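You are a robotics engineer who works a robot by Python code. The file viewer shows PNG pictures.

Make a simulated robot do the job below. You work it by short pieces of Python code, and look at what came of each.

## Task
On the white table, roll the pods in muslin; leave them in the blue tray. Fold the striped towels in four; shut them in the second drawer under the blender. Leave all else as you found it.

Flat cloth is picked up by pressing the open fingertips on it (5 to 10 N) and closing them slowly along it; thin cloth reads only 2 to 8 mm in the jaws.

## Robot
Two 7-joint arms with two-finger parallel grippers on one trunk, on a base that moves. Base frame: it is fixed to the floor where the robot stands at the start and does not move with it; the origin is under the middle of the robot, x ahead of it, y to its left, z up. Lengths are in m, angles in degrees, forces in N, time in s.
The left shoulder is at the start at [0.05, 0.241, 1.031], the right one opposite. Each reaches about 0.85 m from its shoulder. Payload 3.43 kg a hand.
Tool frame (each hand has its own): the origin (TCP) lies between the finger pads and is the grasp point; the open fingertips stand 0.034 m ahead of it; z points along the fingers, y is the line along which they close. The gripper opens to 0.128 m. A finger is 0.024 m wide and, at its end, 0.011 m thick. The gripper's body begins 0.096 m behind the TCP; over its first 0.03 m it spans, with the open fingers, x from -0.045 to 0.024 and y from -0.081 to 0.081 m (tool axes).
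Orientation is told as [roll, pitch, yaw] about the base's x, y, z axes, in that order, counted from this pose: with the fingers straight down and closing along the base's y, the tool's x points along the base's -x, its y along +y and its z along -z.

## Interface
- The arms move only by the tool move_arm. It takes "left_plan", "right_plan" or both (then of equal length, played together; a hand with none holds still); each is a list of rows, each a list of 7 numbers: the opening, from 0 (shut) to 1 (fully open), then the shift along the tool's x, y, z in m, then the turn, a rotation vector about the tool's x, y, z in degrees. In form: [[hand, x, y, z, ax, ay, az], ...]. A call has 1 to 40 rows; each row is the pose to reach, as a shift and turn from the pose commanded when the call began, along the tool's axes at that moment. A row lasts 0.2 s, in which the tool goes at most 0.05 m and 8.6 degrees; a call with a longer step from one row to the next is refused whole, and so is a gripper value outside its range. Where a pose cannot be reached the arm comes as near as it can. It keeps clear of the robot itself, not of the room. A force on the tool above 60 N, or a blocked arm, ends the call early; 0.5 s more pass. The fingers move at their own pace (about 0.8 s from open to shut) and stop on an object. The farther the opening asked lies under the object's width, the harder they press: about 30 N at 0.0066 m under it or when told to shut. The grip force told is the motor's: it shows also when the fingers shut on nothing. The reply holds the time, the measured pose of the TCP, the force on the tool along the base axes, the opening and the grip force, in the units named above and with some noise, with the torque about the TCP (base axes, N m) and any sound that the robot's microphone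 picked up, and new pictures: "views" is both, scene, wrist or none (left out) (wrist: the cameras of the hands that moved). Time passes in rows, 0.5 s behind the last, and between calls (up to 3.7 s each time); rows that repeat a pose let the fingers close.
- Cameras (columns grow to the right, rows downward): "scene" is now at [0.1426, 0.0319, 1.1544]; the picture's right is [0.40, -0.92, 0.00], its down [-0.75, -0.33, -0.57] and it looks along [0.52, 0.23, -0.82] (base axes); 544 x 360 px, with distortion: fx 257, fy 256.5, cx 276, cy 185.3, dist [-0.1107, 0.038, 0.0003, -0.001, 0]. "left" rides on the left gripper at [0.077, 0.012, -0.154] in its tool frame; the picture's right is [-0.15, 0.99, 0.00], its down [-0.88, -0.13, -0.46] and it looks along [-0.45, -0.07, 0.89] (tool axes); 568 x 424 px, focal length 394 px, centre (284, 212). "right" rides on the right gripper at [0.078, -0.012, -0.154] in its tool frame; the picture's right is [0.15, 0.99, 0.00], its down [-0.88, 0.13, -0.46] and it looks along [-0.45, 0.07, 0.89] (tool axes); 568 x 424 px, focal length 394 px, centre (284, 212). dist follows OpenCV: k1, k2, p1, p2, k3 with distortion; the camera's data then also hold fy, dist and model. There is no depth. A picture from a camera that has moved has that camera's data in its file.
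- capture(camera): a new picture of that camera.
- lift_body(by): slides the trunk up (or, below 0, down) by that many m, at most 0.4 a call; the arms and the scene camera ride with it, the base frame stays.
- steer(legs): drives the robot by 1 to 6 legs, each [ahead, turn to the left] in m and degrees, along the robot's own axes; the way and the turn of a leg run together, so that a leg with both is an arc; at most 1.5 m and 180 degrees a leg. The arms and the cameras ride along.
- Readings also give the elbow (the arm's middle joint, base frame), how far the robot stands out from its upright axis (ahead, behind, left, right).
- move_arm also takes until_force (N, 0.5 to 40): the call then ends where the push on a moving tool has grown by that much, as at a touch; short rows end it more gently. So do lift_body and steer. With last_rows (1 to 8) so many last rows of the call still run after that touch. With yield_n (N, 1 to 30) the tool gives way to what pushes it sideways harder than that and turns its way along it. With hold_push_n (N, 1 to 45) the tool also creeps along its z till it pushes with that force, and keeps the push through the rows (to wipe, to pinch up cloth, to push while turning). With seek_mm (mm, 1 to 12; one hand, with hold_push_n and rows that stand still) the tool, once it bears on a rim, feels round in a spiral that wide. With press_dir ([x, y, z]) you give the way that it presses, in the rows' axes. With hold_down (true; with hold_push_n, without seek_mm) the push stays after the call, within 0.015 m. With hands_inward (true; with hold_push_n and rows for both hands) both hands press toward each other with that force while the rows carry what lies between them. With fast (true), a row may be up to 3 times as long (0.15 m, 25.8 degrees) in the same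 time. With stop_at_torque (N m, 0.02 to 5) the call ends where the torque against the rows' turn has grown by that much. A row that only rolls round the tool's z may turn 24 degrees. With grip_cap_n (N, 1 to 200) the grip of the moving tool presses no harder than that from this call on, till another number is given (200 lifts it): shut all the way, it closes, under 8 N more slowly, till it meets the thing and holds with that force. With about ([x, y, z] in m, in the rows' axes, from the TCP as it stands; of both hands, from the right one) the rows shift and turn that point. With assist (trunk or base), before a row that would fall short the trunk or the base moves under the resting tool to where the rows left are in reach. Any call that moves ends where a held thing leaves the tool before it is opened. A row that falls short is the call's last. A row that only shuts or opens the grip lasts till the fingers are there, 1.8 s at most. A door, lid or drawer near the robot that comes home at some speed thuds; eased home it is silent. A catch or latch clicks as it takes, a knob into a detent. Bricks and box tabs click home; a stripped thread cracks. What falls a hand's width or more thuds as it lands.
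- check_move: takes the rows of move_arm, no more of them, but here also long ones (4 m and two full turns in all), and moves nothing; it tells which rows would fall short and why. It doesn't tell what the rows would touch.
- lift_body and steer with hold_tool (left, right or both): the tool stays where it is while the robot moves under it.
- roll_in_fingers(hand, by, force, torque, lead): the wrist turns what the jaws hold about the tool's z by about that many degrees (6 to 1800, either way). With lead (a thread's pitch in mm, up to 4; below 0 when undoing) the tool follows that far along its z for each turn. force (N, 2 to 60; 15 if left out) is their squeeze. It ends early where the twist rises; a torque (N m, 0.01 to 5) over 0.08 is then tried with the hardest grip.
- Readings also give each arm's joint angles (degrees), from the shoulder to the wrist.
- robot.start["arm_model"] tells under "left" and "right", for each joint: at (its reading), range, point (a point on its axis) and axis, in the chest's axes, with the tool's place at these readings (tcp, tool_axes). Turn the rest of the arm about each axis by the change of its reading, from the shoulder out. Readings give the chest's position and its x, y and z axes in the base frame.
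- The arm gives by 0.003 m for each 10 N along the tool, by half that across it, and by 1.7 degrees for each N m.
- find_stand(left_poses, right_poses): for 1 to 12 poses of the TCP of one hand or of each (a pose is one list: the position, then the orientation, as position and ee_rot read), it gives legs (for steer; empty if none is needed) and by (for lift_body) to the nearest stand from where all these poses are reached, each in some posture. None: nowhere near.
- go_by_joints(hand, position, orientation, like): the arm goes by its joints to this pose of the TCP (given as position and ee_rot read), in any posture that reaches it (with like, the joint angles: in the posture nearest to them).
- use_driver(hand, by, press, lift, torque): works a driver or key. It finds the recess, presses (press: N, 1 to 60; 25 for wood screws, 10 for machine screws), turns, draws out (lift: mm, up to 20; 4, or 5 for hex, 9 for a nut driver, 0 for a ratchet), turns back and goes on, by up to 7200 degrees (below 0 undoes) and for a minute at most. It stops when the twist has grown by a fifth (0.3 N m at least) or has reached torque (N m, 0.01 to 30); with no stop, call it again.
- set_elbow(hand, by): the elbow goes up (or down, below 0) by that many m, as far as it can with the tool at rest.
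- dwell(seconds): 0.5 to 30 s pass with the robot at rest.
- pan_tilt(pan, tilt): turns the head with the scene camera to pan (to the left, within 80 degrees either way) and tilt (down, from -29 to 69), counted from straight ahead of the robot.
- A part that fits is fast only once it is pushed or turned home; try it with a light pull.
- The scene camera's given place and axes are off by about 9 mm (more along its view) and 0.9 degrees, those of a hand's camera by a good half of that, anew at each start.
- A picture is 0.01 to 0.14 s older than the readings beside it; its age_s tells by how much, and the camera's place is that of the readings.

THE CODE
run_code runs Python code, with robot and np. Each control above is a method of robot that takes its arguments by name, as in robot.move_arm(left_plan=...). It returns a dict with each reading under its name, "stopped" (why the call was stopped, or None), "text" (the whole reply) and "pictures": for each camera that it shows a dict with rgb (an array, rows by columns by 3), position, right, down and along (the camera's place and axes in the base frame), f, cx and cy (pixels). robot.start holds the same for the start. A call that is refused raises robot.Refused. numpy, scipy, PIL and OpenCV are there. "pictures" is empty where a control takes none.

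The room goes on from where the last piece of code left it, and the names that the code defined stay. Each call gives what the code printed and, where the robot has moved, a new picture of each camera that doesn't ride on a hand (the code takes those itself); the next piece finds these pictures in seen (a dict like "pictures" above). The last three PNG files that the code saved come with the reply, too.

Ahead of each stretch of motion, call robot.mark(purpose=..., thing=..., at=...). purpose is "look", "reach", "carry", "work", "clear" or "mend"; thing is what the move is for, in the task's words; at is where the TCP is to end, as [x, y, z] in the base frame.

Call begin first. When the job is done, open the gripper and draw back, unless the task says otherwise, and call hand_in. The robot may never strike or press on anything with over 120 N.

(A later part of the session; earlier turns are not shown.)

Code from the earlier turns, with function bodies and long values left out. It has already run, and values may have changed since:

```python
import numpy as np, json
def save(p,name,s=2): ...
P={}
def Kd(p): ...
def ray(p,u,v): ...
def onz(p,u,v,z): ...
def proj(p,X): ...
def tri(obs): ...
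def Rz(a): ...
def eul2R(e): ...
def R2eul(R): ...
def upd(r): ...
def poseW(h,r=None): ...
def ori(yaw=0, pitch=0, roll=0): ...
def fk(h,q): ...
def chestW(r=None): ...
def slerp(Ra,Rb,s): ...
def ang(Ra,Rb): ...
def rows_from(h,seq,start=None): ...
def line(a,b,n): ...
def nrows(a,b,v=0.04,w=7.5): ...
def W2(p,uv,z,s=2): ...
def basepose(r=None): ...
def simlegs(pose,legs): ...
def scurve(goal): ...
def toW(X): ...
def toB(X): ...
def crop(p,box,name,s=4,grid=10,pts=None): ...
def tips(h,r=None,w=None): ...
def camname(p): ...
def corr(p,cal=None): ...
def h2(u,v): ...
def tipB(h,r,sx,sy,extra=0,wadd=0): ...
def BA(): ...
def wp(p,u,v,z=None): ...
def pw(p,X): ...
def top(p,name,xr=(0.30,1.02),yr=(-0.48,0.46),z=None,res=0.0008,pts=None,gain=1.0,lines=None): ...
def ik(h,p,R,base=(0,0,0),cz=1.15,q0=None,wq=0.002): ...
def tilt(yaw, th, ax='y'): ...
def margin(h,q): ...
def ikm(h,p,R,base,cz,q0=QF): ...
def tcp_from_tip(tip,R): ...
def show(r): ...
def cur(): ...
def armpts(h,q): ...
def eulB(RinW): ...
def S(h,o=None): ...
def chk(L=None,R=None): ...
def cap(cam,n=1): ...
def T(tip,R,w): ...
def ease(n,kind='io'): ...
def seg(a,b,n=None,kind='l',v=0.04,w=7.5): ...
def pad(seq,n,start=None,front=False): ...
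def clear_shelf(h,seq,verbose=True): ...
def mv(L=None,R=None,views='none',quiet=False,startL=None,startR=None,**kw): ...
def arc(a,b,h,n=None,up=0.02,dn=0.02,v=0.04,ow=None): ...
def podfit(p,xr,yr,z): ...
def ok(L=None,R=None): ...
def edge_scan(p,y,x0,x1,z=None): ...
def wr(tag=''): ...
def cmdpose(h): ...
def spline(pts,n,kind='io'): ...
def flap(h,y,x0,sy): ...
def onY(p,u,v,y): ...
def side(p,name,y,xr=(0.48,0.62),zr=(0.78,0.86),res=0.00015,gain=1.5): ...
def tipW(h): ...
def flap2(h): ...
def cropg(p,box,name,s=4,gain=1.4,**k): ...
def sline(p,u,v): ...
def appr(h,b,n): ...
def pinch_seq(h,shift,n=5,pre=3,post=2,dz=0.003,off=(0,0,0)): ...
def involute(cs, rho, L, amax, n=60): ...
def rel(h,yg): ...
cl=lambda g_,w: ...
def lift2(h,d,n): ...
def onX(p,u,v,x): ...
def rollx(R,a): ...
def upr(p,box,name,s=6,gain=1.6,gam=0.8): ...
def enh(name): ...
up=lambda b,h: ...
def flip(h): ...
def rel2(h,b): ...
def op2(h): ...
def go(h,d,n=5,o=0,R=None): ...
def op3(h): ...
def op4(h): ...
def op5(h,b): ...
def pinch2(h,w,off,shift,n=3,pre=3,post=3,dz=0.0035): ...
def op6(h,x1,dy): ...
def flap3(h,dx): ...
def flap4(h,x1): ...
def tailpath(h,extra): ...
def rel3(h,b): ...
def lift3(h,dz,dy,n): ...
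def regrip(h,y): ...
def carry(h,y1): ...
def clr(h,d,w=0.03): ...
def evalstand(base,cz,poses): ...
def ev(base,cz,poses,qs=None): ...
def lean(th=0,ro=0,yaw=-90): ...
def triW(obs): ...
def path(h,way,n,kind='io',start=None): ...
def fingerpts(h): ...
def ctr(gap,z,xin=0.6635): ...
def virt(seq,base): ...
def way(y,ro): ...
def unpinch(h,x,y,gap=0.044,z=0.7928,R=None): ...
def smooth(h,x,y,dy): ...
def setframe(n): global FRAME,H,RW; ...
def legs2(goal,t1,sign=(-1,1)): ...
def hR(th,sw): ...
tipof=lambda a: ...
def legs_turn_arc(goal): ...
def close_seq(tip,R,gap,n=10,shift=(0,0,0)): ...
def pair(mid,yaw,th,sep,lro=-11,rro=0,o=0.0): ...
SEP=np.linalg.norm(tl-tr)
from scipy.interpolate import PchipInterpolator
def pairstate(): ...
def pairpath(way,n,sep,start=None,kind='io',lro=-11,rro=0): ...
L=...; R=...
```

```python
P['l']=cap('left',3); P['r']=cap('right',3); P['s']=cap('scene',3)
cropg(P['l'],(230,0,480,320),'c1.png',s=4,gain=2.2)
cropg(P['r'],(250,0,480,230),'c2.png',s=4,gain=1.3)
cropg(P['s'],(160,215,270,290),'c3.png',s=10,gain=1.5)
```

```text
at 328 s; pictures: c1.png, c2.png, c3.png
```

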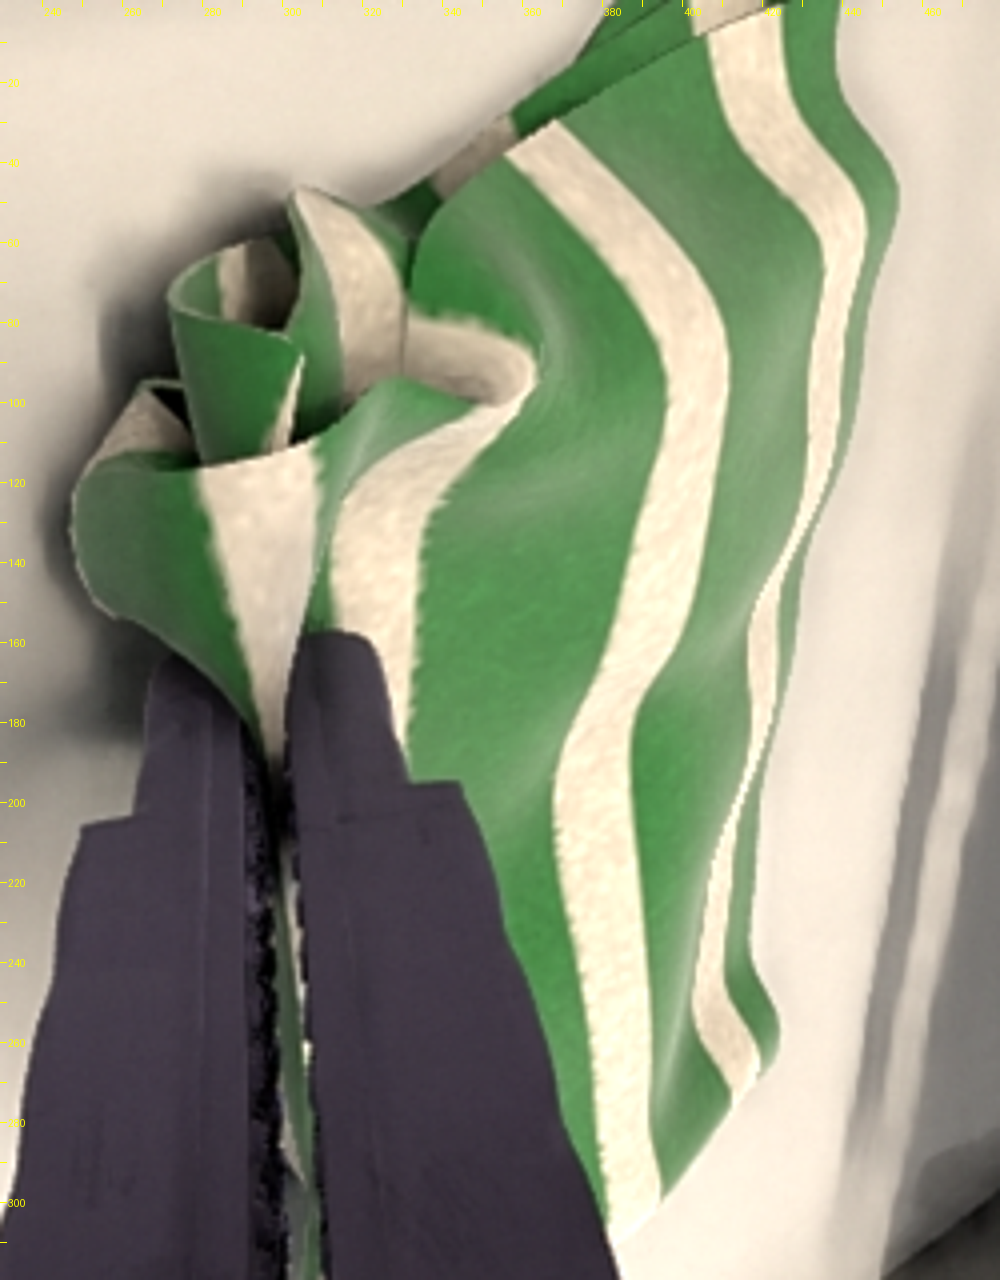

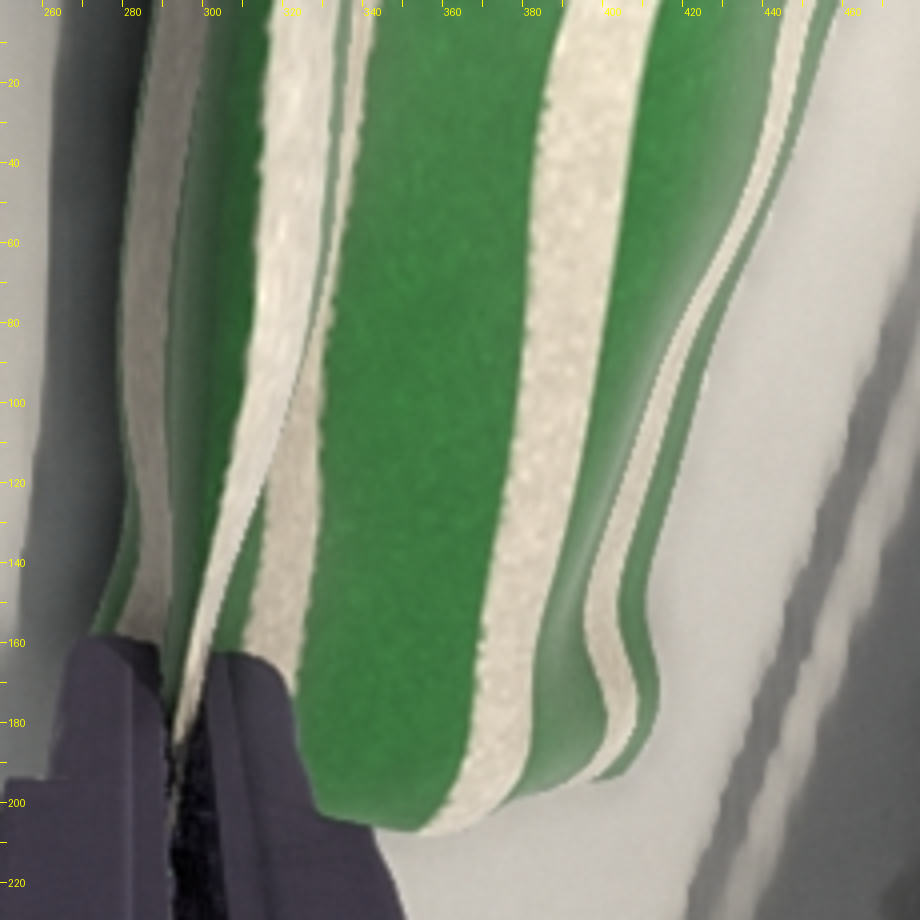

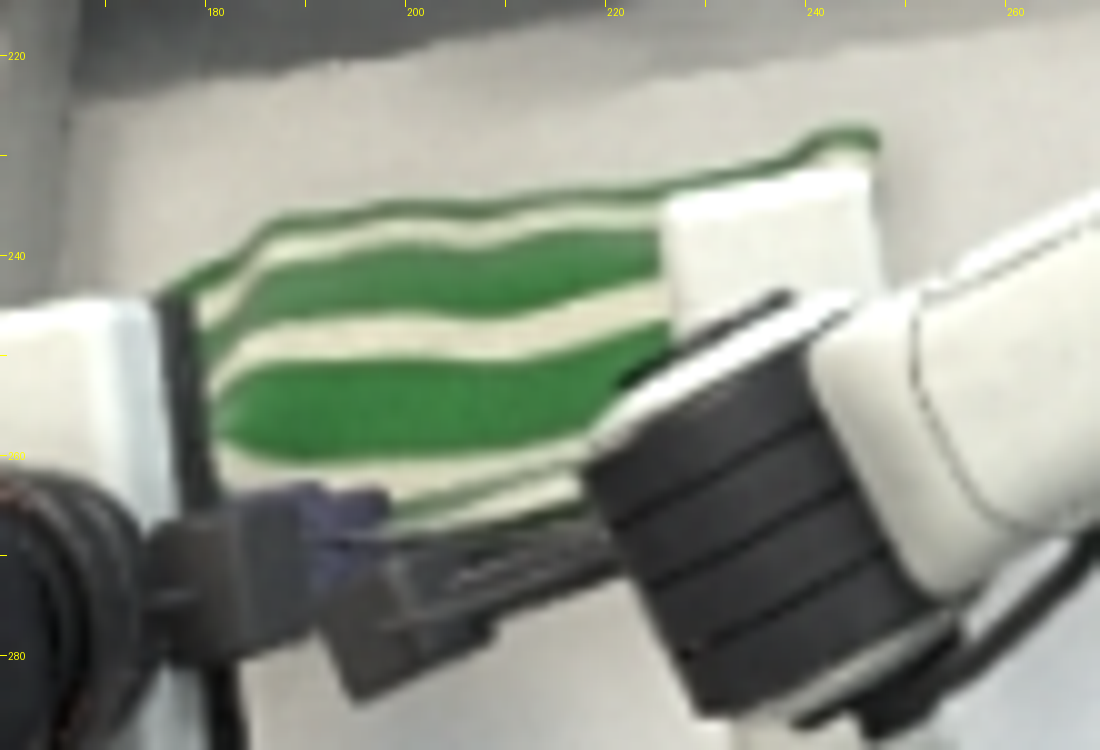

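```python
pts=[]
for u,v in[(208,248.3),(208,237),(208,233.5),(242,227)]:
    X=np.array([wp(P['s'],u,v,z) for z in np.arange(0.576,0.625,0.008)]); q=pw(P['l'],X); print((u,v),X[0].round(3),X[-1].round(3),q.round(0).tolist()); pts+=q.tolist()
    print('   right cam',pw(P['r'],X).round(0).tolist())
cropg(P['l'],(300,100,480,320),'c1.png',s=4,gain=2.2,pts=pts)
print('back corner',triW([(P['l'],714/1.4,387/1.4),(P['r'],(1460-795)/1.4,402/1.4)]), wp(P['l'],714/1.4,387/1.4,0.576), wp(P['r'],(1460-795)/1.4,402/1.4,0.576))
```

```text
(208, 248.3) [ 0.804 -0.053  0.576] [ 0.772 -0.061  0.624] [[383.0, 168.0], [386.0, 178.0], [389.0, 189.0], [392.0, 200.0], [395.0, 212.0], [399.0, 224.0], [402.0, 238.0]]
   right cam [[411.0, -13.0], [415.0, -11.0], [420.0, -9.0], [425.0, -7.0], [431.0, -4.0], [437.0, -1.0], [444.0, 2.0]]
(208, 237) [ 0.845 -0.056  0.576] [ 0.81  -0.063  0.624] [[428.0, 147.0], [431.0, 156.0], [434.0, 166.0], [438.0, 176.0], [442.0, 187.0], [446.0, 198.0], [450.0, 210.0]]
   right cam [[457.0, 1.0], [462.0, 3.0], [468.0, 6.0], [474.0, 8.0], [480.0, 11.0], [487.0, 14.0], [495.0, 17.0]]
(208, 233.5) [ 0.858 -0.056  0.576] [ 0.823 -0.064  0.624] [[441.0, 141.0], [444.0, 150.0], [448.0, 159.0], [452.0, 169.0], [456.0, 179.0], [460.0, 190.0], [464.0, 202.0]]
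   right cam [[470.0, 5.0], [476.0, 8.0], [481.0, 10.0], [487.0, 13.0], [494.0, 15.0], [501.0, 18.0], [509.0, 22.0]]
(242, 227) [ 0.859 -0.164  0.576] [ 0.823 -0.164  0.624] [[430.0, 251.0], [432.0, 259.0], [435.0, 268.0], [438.0, 277.0], [441.0, 286.0], [444.0, 296.0], [447.0, 307.0]]
   right cam [[420.0, 172.0], [423.0, 177.0], [427.0, 183.0], [430.0, 189.0], [434.0, 195.0], [439.0, 202.0], [443.0, 209.0]]
back corner (array([ 1.0288, -0.3273,  0.5717]), array([1.1, 1.1])) [ 1.016  -0.3135  0.576 ] [ 1.0213 -0.3223  0.576 ]
at 328 s; pictures: c1.png
```

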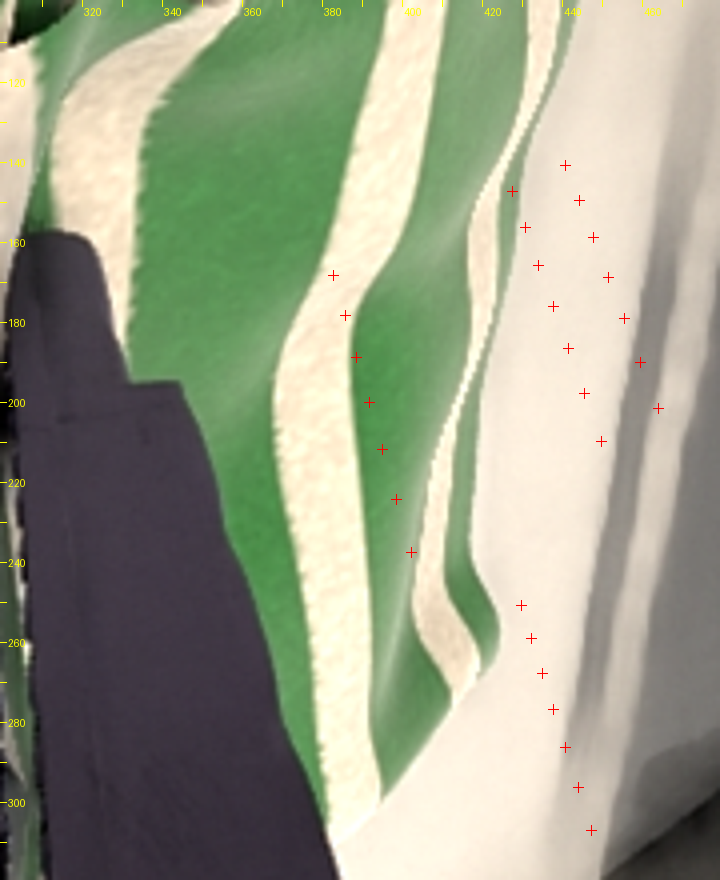

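```python
robot.mark(purpose='mend',thing='green striped towel: lower edge may be tucked under',at=list(toB((0.765,-0.082,0.665))))
L,R=pairpath([(0.742,-0.082,0.625,-91,39),(0.765,-0.082,0.662,-91,50)],6,SEP-0.001)
ok(L,R); r=mv(L,R); wr(); P['s']=cap('scene'); cropg(P['s'],(150,195,290,300),'c3.png',s=8,gain=1.5)
for th in(60,70,78):
    a,b=pair((0.82,-0.082,0.705),-91,th,SEP); print(th,chk([a],[b])[:200])
```

```text
left tcp [ 0.7404 -0.0102  0.6834] tip [ 0.766  -0.0172  0.6621] eul [ 50.8  -7.1 -99.5] w 0.0033 g 26.9 F [ 1.8 -1.1 -4. ] q [52, 43, -96, 101, -4, -50, 8]
right tcp [ 0.738  -0.1465  0.6841] tip [ 0.764  -0.1469  0.6622] eul [ 49.9  -0.2 -90.6] w 0.0033 g 29.9 F [ 0.2  0.2 -1.6] q [79, -2, -131, 82, -156, 64, 33]
t 329.9 base [ 0.192 -0.125 -3.6  ] cz 1.1098 stopped None
["left joints allow a turn about the tool's z of: [220.0, -250.0]", "right joints allow a turn about the tool's z of: [150.0, -220.0]"]
60 every row is in reach
70 every row is in reach
78 right hand would fall short: row 1 (row 1: joint 3, 5 at its end (1 is at the shoulder); short by 0.019 m and 10.0 degrees; another posture of the arm reaches the last pose; with assist the robot look
at 330 s; pictures: scene, wr.png, c3.png
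```

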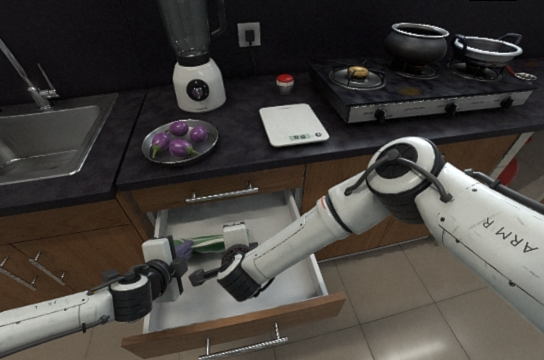

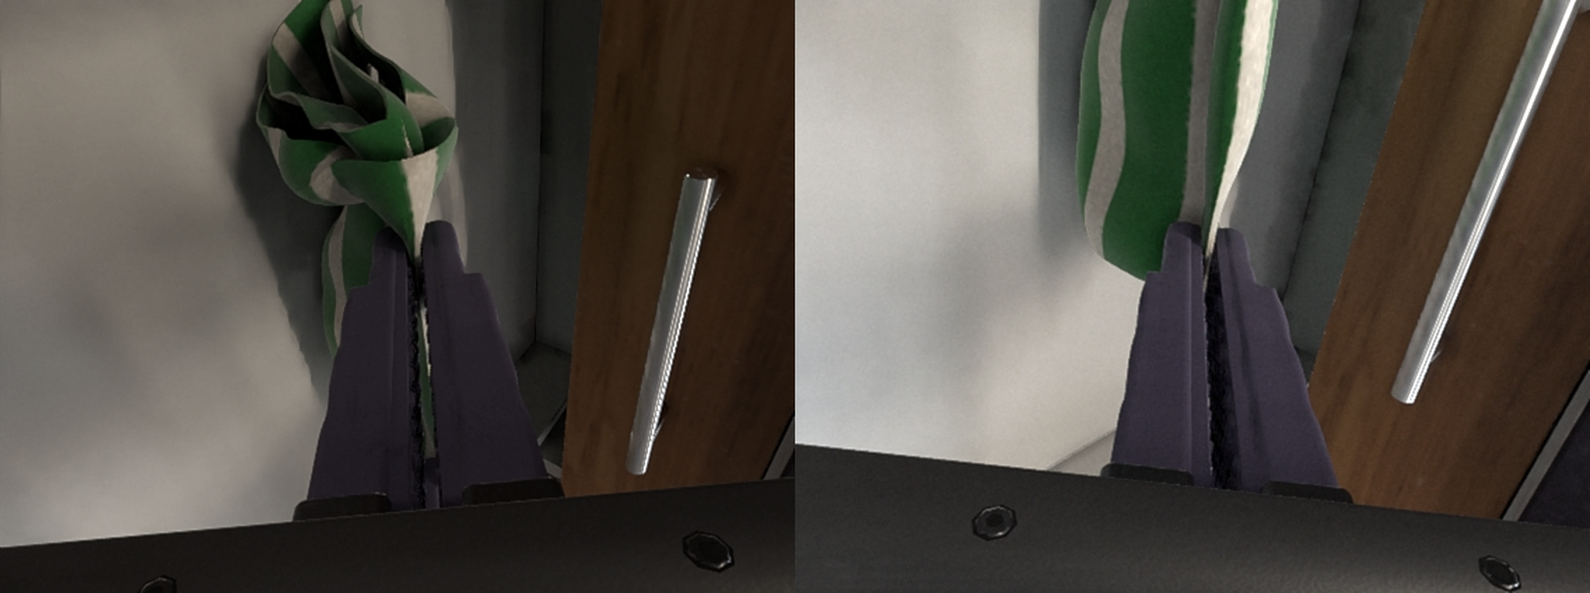

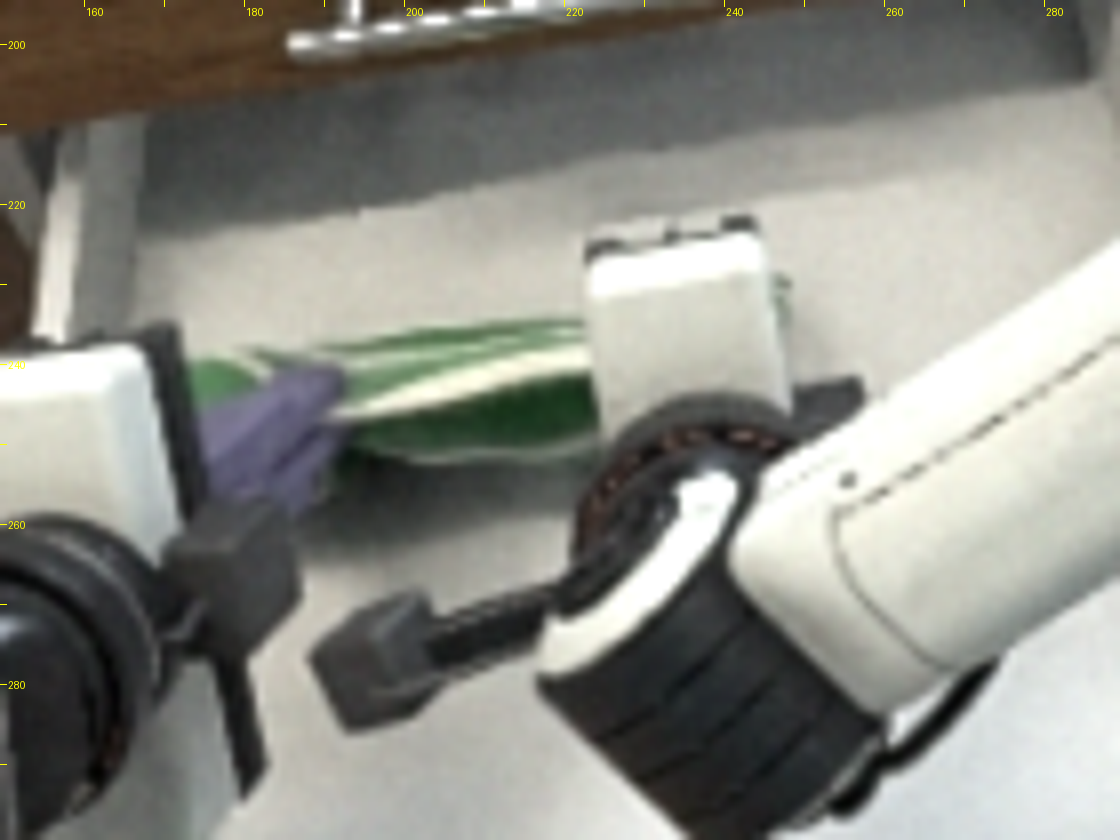

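```python
robot.mark(purpose='carry',thing='green striped towel',at=list(toB((0.714,-0.082,0.592))))
L,R=pairpath([(0.741,-0.082,0.630,-91,42),(0.724,-0.082,0.604,-91,33),(0.714,-0.082,0.592,-91,28)],7,SEP-0.001)
ok(L,R); r=mv(L,R,quiet=True); print(r['stopped'],r['left_contact_force'],r['right_contact_force'])
robot.mark(purpose='clear',thing='green striped towel',at=list(toB((0.70,-0.082,0.65))))
def release(h,w=0.03,d=(-0.018,0,0.062)):
    a=S(h); b=(a[0]+[0,0,0.004],a[1],w/0.128); c=(a[0]+np.array(d),a[1],w/0.128)
    return [(a[0],a[1],0.012/0.128),b,b]+seg(b,c,n=5,kind='io')
L=release('left'); R=release('right'); ok(L,R); r=mv(L,R); wr(); P['s']=cap('scene'); cropg(P['s'],(150,195,290,300),'c3.png',s=8,gain=1.5)
```

```text
None [1.4, -0.8, -1.6] [3.1, -0.5, 1.2]
left tcp [ 0.6819 -0.0095  0.6839] tip [ 0.6973 -0.0163  0.6543] eul [ 28.1  -9.8 -96.2] w 0.0304 g 0.1 F [ 1.3 -0.8 -1.8] q [63, 45, -99, 108, 34, -53, -7]
right tcp [ 0.6786 -0.1473  0.6834] tip [ 0.6946 -0.1475  0.6534] eul [ 28.1   0.1 -90.9] w 0.0294 g 0.0 F [ 0.9 -0.3 -2. ] q [85, 1, -126, 89, -129, 58, 18]
t 338.6 base [ 0.192 -0.125 -3.6  ] cz 1.1089 stopped None
["left joints allow a turn about the tool's z of: [210.0, -250.0]", "right joints allow a turn about the tool's z of: [190.0, -200.0]"]
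at 339 s; pictures: scene, wr.png, c3.png
```

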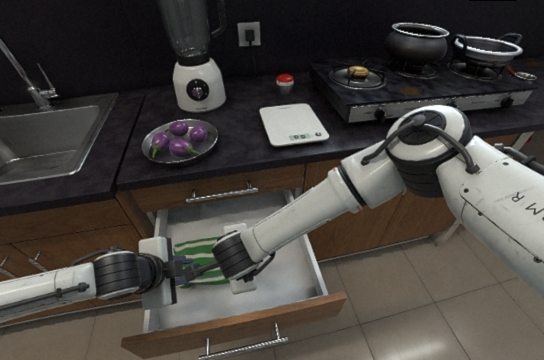

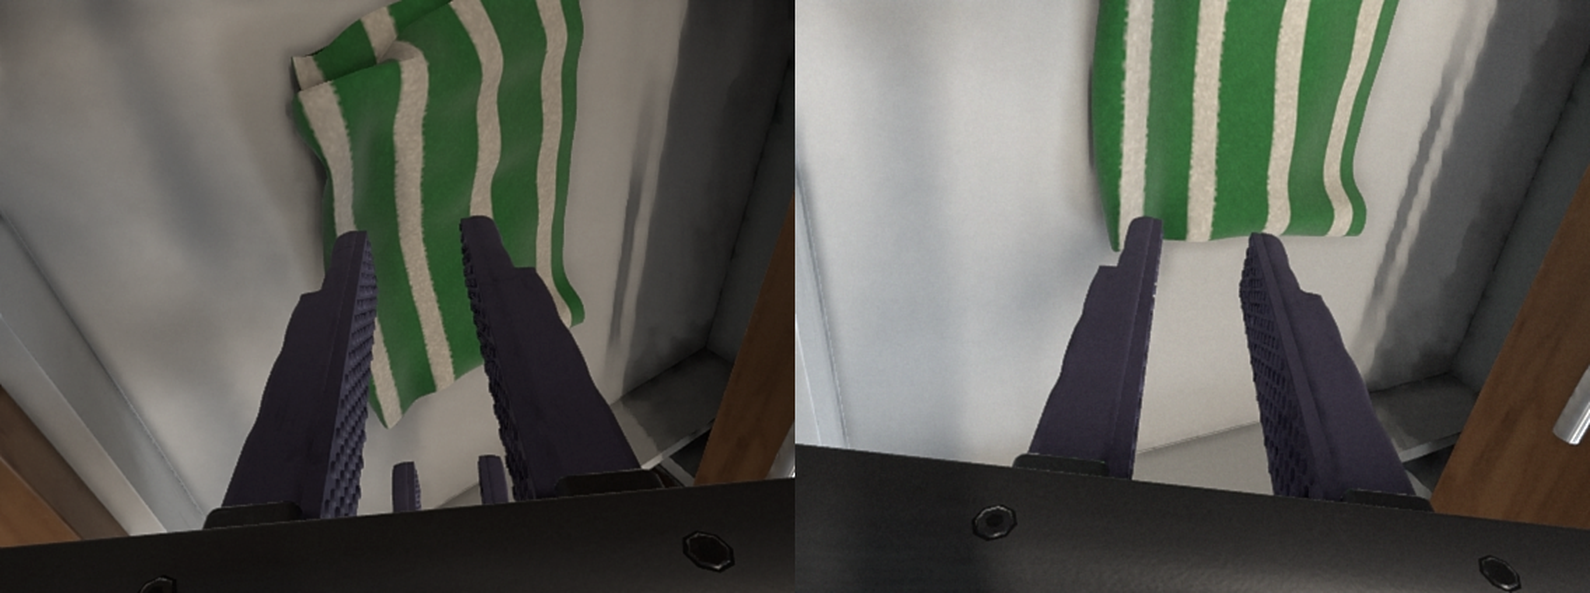

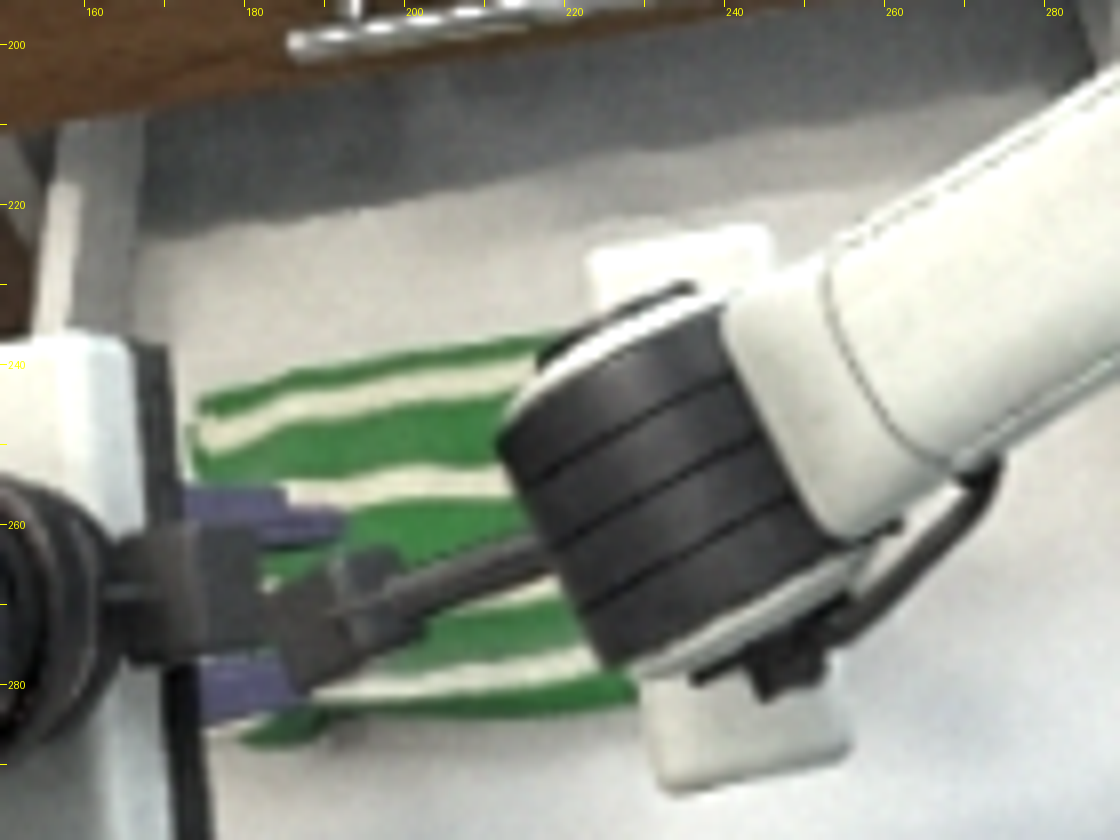

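```python
top(P['l'],'c1.png',xr=(0.62,0.90),yr=(-0.22,0.09),z=0.582,res=0.0004,gain=2.0)
top(P['r'],'c2.png',xr=(0.62,0.90),yr=(-0.22,0.09),z=0.582,res=0.0004,gain=1.2)
print('far right corner',triW([(P['l'],583/1.4,318/1.4),(P['r'],(1362-795)/1.4,233/1.4)]))
print('near right corner',triW([(P['l'],388/1.4,427/1.4),(P['r'],(1118-795)/1.4,250/1.4)]))
print('back corner',triW([(P['l'],707/1.4,348/1.4),(P['r'],(1452-795)/1.4,373/1.4),(P['d3'],284.5,204)]))
```

```text
far right corner (array([ 0.8458, -0.1755,  0.5871]), array([0.7, 0.7]))
near right corner (array([ 0.6885, -0.1718,  0.5914]), array([0.4, 0.4]))
back corner (array([ 0.9653, -0.3022,  0.5867]), array([29.4, 19.1, 46. ]))
at 339 s; pictures: c1.png, c2.png
```

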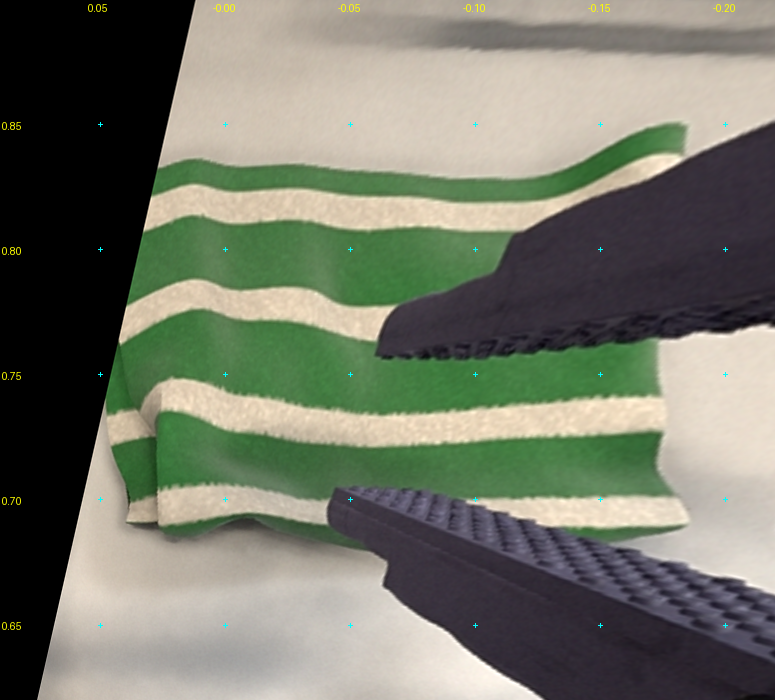

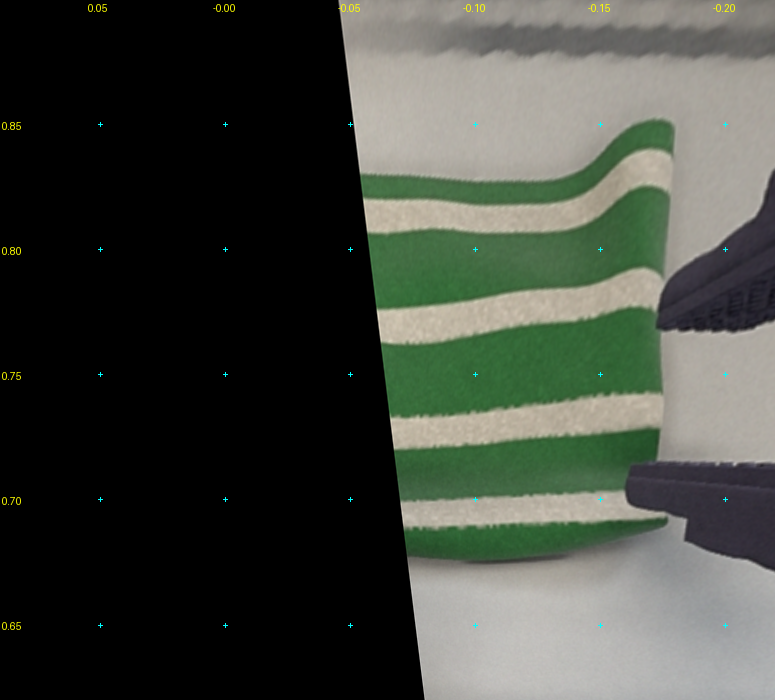

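```python
robot.mark(purpose='carry',thing='green striped towel: slide to the back of the drawer',at=list(toB((0.85,-0.075,0.578))))
st=pairstate()
L,R=pairpath([(0.703,-0.075,0.586,-91,30)],5,SEP)
L=[(p,Rr_,max(0,0.23-0.08*(i+1))) for i,(p,Rr_,o) in enumerate(L)]; R=[(p,Rr_,max(0,0.23-0.08*(i+1))) for i,(p,Rr_,o) in enumerate(R)]
s1=np.array([0.705,-0.075,0.583,-91,30])
L2,R2=pairpath([(0.845,-0.077,0.583,-91,42)],9,SEP,start=s1)
a,b=pair(s1[:3],-91,30,SEP); L2=[a]*3+L2; R2=[b]*3+R2
print(chk(L+L2,R+R2)); ok(L+L2,R+R2)
r=mv(L,R); 
r=mv(L2,R2,hold_push_n=3); wr()
```

```text
every row is in reach
left tcp [ 0.6875 -0.0026  0.6146] tip [ 0.7041 -0.0094  0.5857] eul [ 30.5  -9.5 -96.6] w 0.0 g 21.9 F [ 1.1 -0.5 -1.3] q [55, 41, -101, 97, 22, -45, -2]
right tcp [ 0.6845 -0.1406  0.6153] tip [ 0.7013 -0.141   0.5857] eul [ 29.6  -0.2 -91.2] w 0.0 g 20.6 F [0.4 0.4 0.2] q [75, -3, -130, 76, -136, 54, 19]
t 340.1 base [ 0.192 -0.125 -3.6  ] cz 1.1105 stopped None
["left joints allow a turn about the tool's z of: [210.0, -250.0]", "right joints allow a turn about the tool's z of: [180.0, -200.0]"]
left tcp [ 0.8275 -0.0058  0.6059] tip [ 0.8499 -0.0126  0.5813] eul [ 43.   -8.  -98.3] w 0.0 g 22.7 F [ 0.2 -0.6  0.2] q [54, 28, -96, 66, 16, -29, -6]
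right tcp [ 0.8173 -0.1417  0.6134] tip [ 0.8402 -0.142   0.5883] eul [ 42.3   0.3 -91. ] w 0.0 g 20.6 F [-0.5 -0.  -0.3] q [66, -12, -130, 40, -139, 38, 9]
t 343.1 base [ 0.192 -0.125 -3.6  ] cz 1.1105 stopped None
["left joints allow a turn about the tool's z of: [220.0, -260.0]", "right joints allow a turn about the tool's z of: [180.0, -180.0]"]
at 343 s; pictures: scene, wr.png
```

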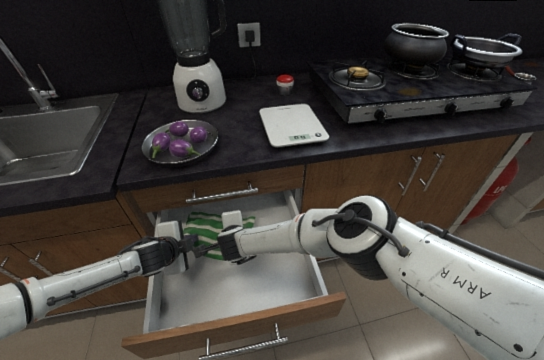

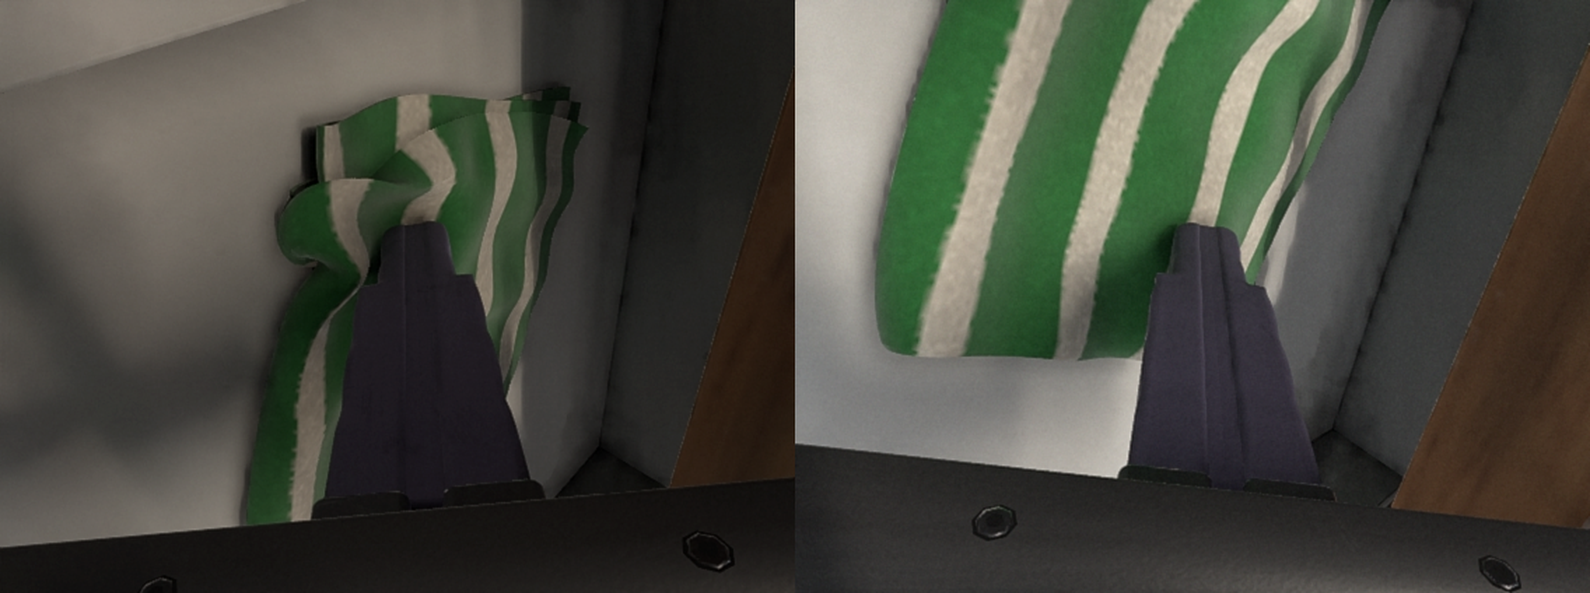

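```python
top(P['l'],'c1.png',xr=(0.70,1.02),yr=(-0.22,0.09),z=0.578,res=0.0004,gain=2.2)
top(P['r'],'c2.png',xr=(0.70,1.02),yr=(-0.22,0.09),z=0.578,res=0.0004,gain=1.3)
print('back corner',triW([(P['l'],601/1.4,447/1.4),(P['r'],(1335-795)/1.4,428/1.4)]))
P['s']=cap('scene'); top(P['s'],'top.png',xr=(0.55,1.02),yr=(-0.35,0.12),z=0.578,res=0.0006,gain=1.4)
```

```text
back corner (array([ 1.034 , -0.3313,  0.5685]), array([0.8, 0.8]))
at 343 s; pictures: c1.png, c2.png, top.png
```

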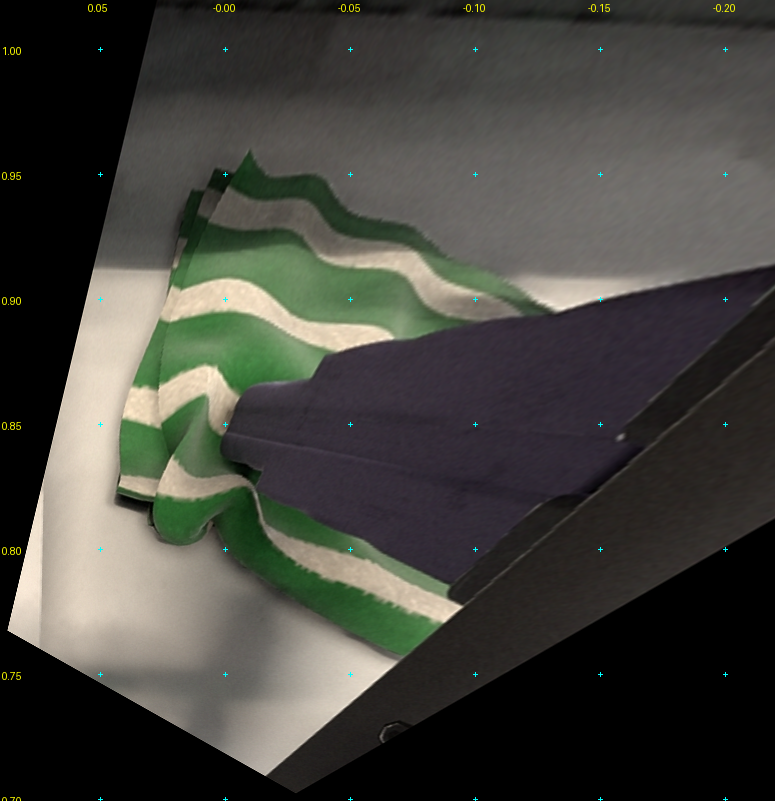

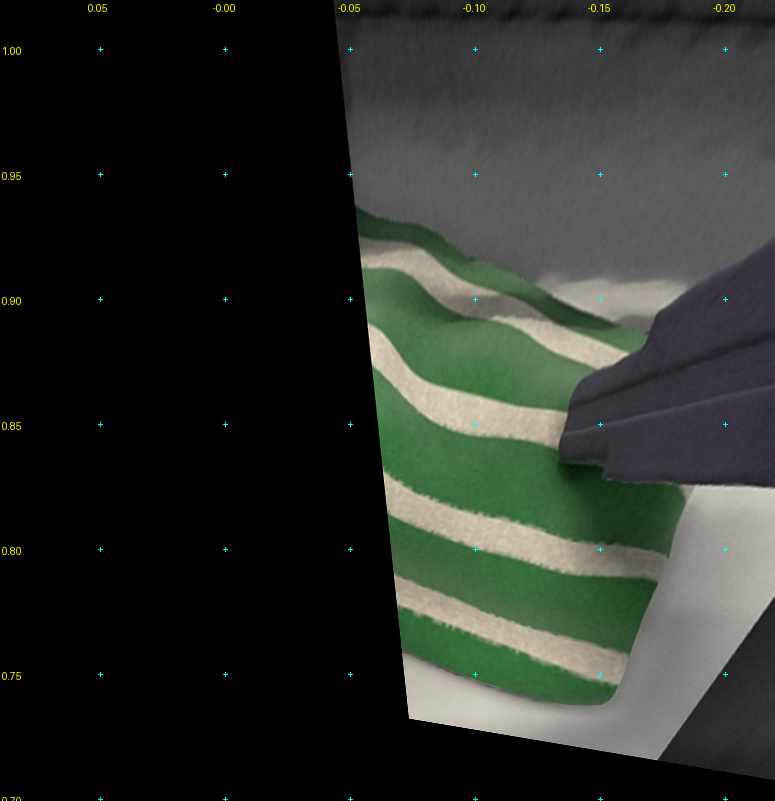

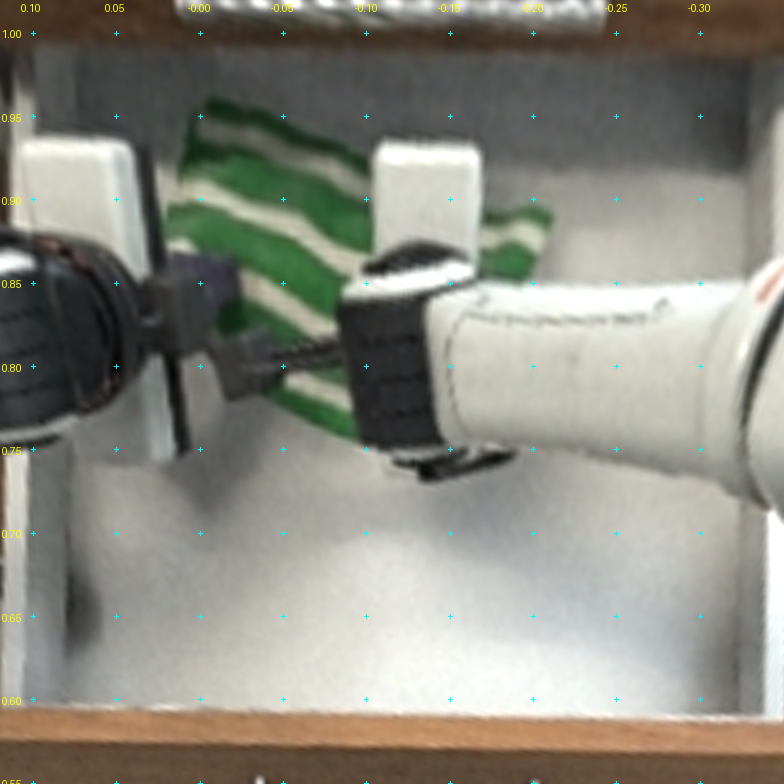

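```python
robot.mark(purpose='mend',thing='green striped towel: square it at the back',at=list(toB((0.835,-0.16,0.578))))
Rr=lean(36,0,-91)
R=path('right',[((0.825,-0.142,0.612),lean(40,0,-91),0),((0.775,-0.14,0.608),Rr,0),((0.764,-0.139,0.5785),Rr,0)],8,start=S('right',0))+[T((0.764,-0.139,0.5775),Rr,0)]
ok(None,R); r=mv(None,R)
```

```text
left tcp [ 0.8279 -0.0058  0.606 ] tip [ 0.8504 -0.0125  0.5814] eul [ 43.1  -8.  -98.2] w 0.0 g 21.7 F [ 0.6 -0.2 -0.1] q [54, 28, -96, 66, 16, -29, -6]
right tcp [ 0.7445 -0.1385  0.6065] tip [ 0.7645 -0.1385  0.579 ] eul [ 36.1   0.6 -90.9] w 0.0 g 20.6 F [ 1.4 -0.4  4.1] q [68, -4, -125, 62, -143, 49, 14]
t 345.2 base [ 0.192 -0.125 -3.6  ] cz 1.1098 stopped None
["right joints allow a turn about the tool's z of: [180.0, -200.0]"]
at 345 s; pictures: scene
```

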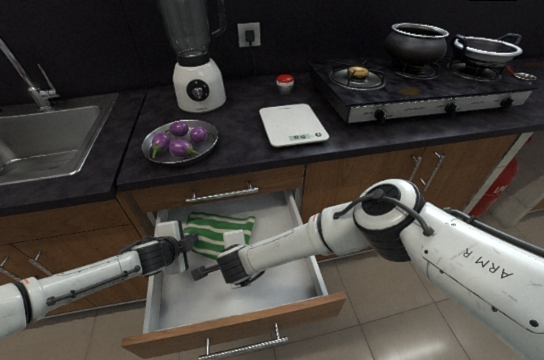

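```python
st=cmdpose('right'); tl=tipW('left'); Rl=poseW('left')[1]
R=path('right',[((0.79,-0.148,0.5775),lean(38,0,-88),0),((0.818,-0.160,0.5778),lean(40,0,-85),0),((0.838,-0.161,0.578),lean(41,0,-85),0)],8,start=(st[0],st[1],0))
a=T(tl-[0,0,0.001],Rl,0); b=T(tl+[0.016,0,-0.001],Rl,0); L=[a]*5+seg(a,b,n=3)
print(chk(L,R)); ok(L,R); r=mv(L,R,startR=st)
ST3=(0.13,0.08,-8)
setframe('W')
hl=virt([T((0.60,0.08,0.865),lean(20,0),0.04)],ST3)[0]; hr=virt([T((0.59,-0.108,0.865),lean(20,0),0.04)],ST3)[0]
robot.mark(purpose='clear',thing='green striped towel',at=list(toB(tipof(hr))))
def outof(h,goal):
    t=tipW(h); Rn=poseW(h)[1]
    return path(h,[(t+[0.012,0,0.02],Rn,0.0),(t+[0.075,0,0.09],slerp(Rn,goal[1],0.25),0.02),(tipof(goal),goal[1],0.04)],13,start=S(h,0))
L=outof('left',hl); R=outof('right',hr); print(chk(L,R)); ok(L,R); r=mv(L,R); setframe('D')
P['s']=cap('scene'); top(P['s'],'top.png',xr=(0.55,1.02),yr=(-0.35,0.12),z=0.578,res=0.0006,gain=1.4); wr()
```

```text
every row is in reach
left tcp [ 0.8426 -0.0064  0.6058] tip [ 0.8651 -0.0132  0.5812] eul [ 43.1  -8.1 -98.3] w 0.0 g 22.7 F [-0.4 -1.   2.4] q [56, 26, -97, 61, 20, -26, -8]
right tcp [ 0.8146 -0.1614  0.6044] tip [ 0.8368 -0.1615  0.5787] eul [ 40.7  -3.3 -86.2] w 0.0 g 21.2 F [-1.4 -0.3  3.8] q [66, -8, -127, 43, -141, 38, 1]
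t 347.2 base [ 0.192 -0.125 -3.6  ] cz 1.1097 stopped None
["left joints allow a turn about the tool's z of: [220.0, -290.0]", "right joints allow a turn about the tool's z of: [190.0, -180.0]"]
every row is in reach
left tcp [-0.6508  0.0899  0.8954] tip [-0.6624  0.0888  0.8634] eul [19.9  0.4 94.1] w 0.0389 g 0.0 F [-1.   0.4 -0.9] q [86, 25, -84, 112, 68, -97, 3]
right tcp [-0.6538  0.2785  0.8956] tip [-0.6653  0.2777  0.8636] eul [19.8 -0.2 94.6] w 0.0389 g 0.0 F [-1.1 -0.5 -1.2] q [112, 35, -114, 116, -98, 67, -16]
t 350.2 base [ -0.192   0.125 176.4  ] cz 1.1092 stopped None
["left joints allow a turn about the tool's z of: [180.0, -180.0]", "right joints allow a turn about the tool's z of: [190.0, -150.0]"]
at 350 s; pictures: scene, top.png, wr.png
```

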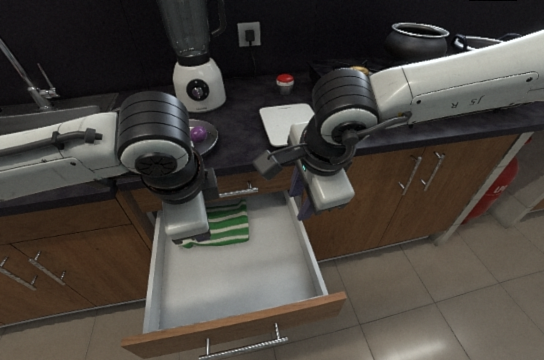

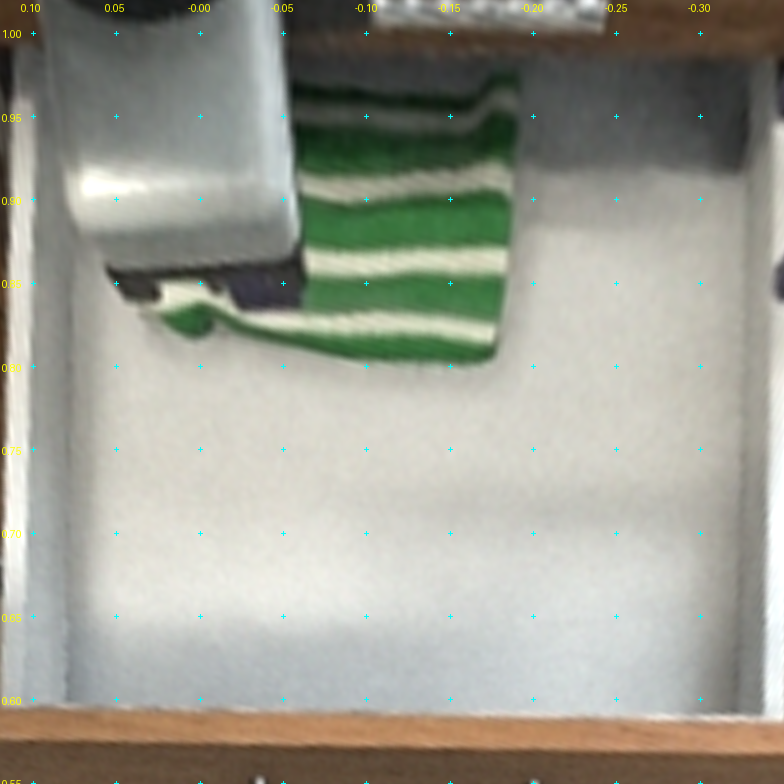

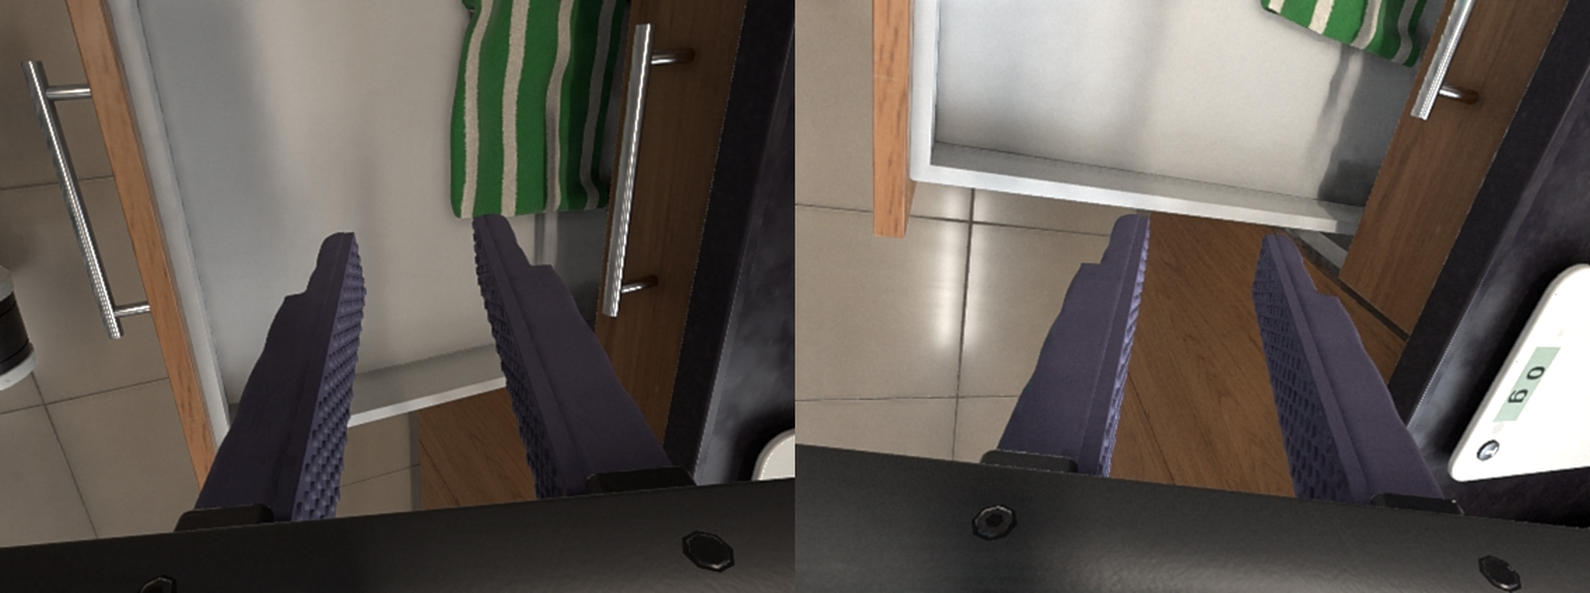

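```python
setframe('W')
for t1 in(-90,-110,-125):
    lg=legs2(ST3,t1); print(lg,simlegs(basepose(),lg[:1]))
lg=legs2(ST3,-110)
robot.mark(purpose='reach',thing='orange striped towel',at=list(toB((0.60,-0.01,0.865))))
r=upd(robot.steer(legs=lg)); show(r); wr(); P['s']=cap('scene'); save(P['s'],'s.png')
```

```text
[[-0.2654, -90.0], [0.2377, -94.4]] [-0.0341 -0.0538 86.4   ]
[[-0.2308, -110.0], [0.27, -74.4]] [-0.0895 -0.0427 66.4   ]
[[-0.1985, -125.0], [0.2891, -59.4]] [-0.1267 -0.0221 51.4   ]
left tcp [0.5866 0.0849 0.895 ] tip [0.5982 0.0849 0.863 ] eul [ 19.9   0.4 -91.1] w 0.0389 g 0.1 F [-0.1  0.3 -1.1] q [86, 25, -84, 113, 68, -96, 3]
right tcp [ 0.5734 -0.1036  0.8955] tip [ 0.585  -0.1037  0.8635] eul [ 19.9   0.  -90.5] w 0.0389 g 0.1 F [-0.5 -1.3 -0.3] q [112, 35, -113, 116, -98, 67, -16]
t 358.5 base [ 0.13   0.088 -9.   ] cz 1.1092 stopped None
['cut short: leg 1']
at 358 s; pictures: scene, wr.png, s.png
```

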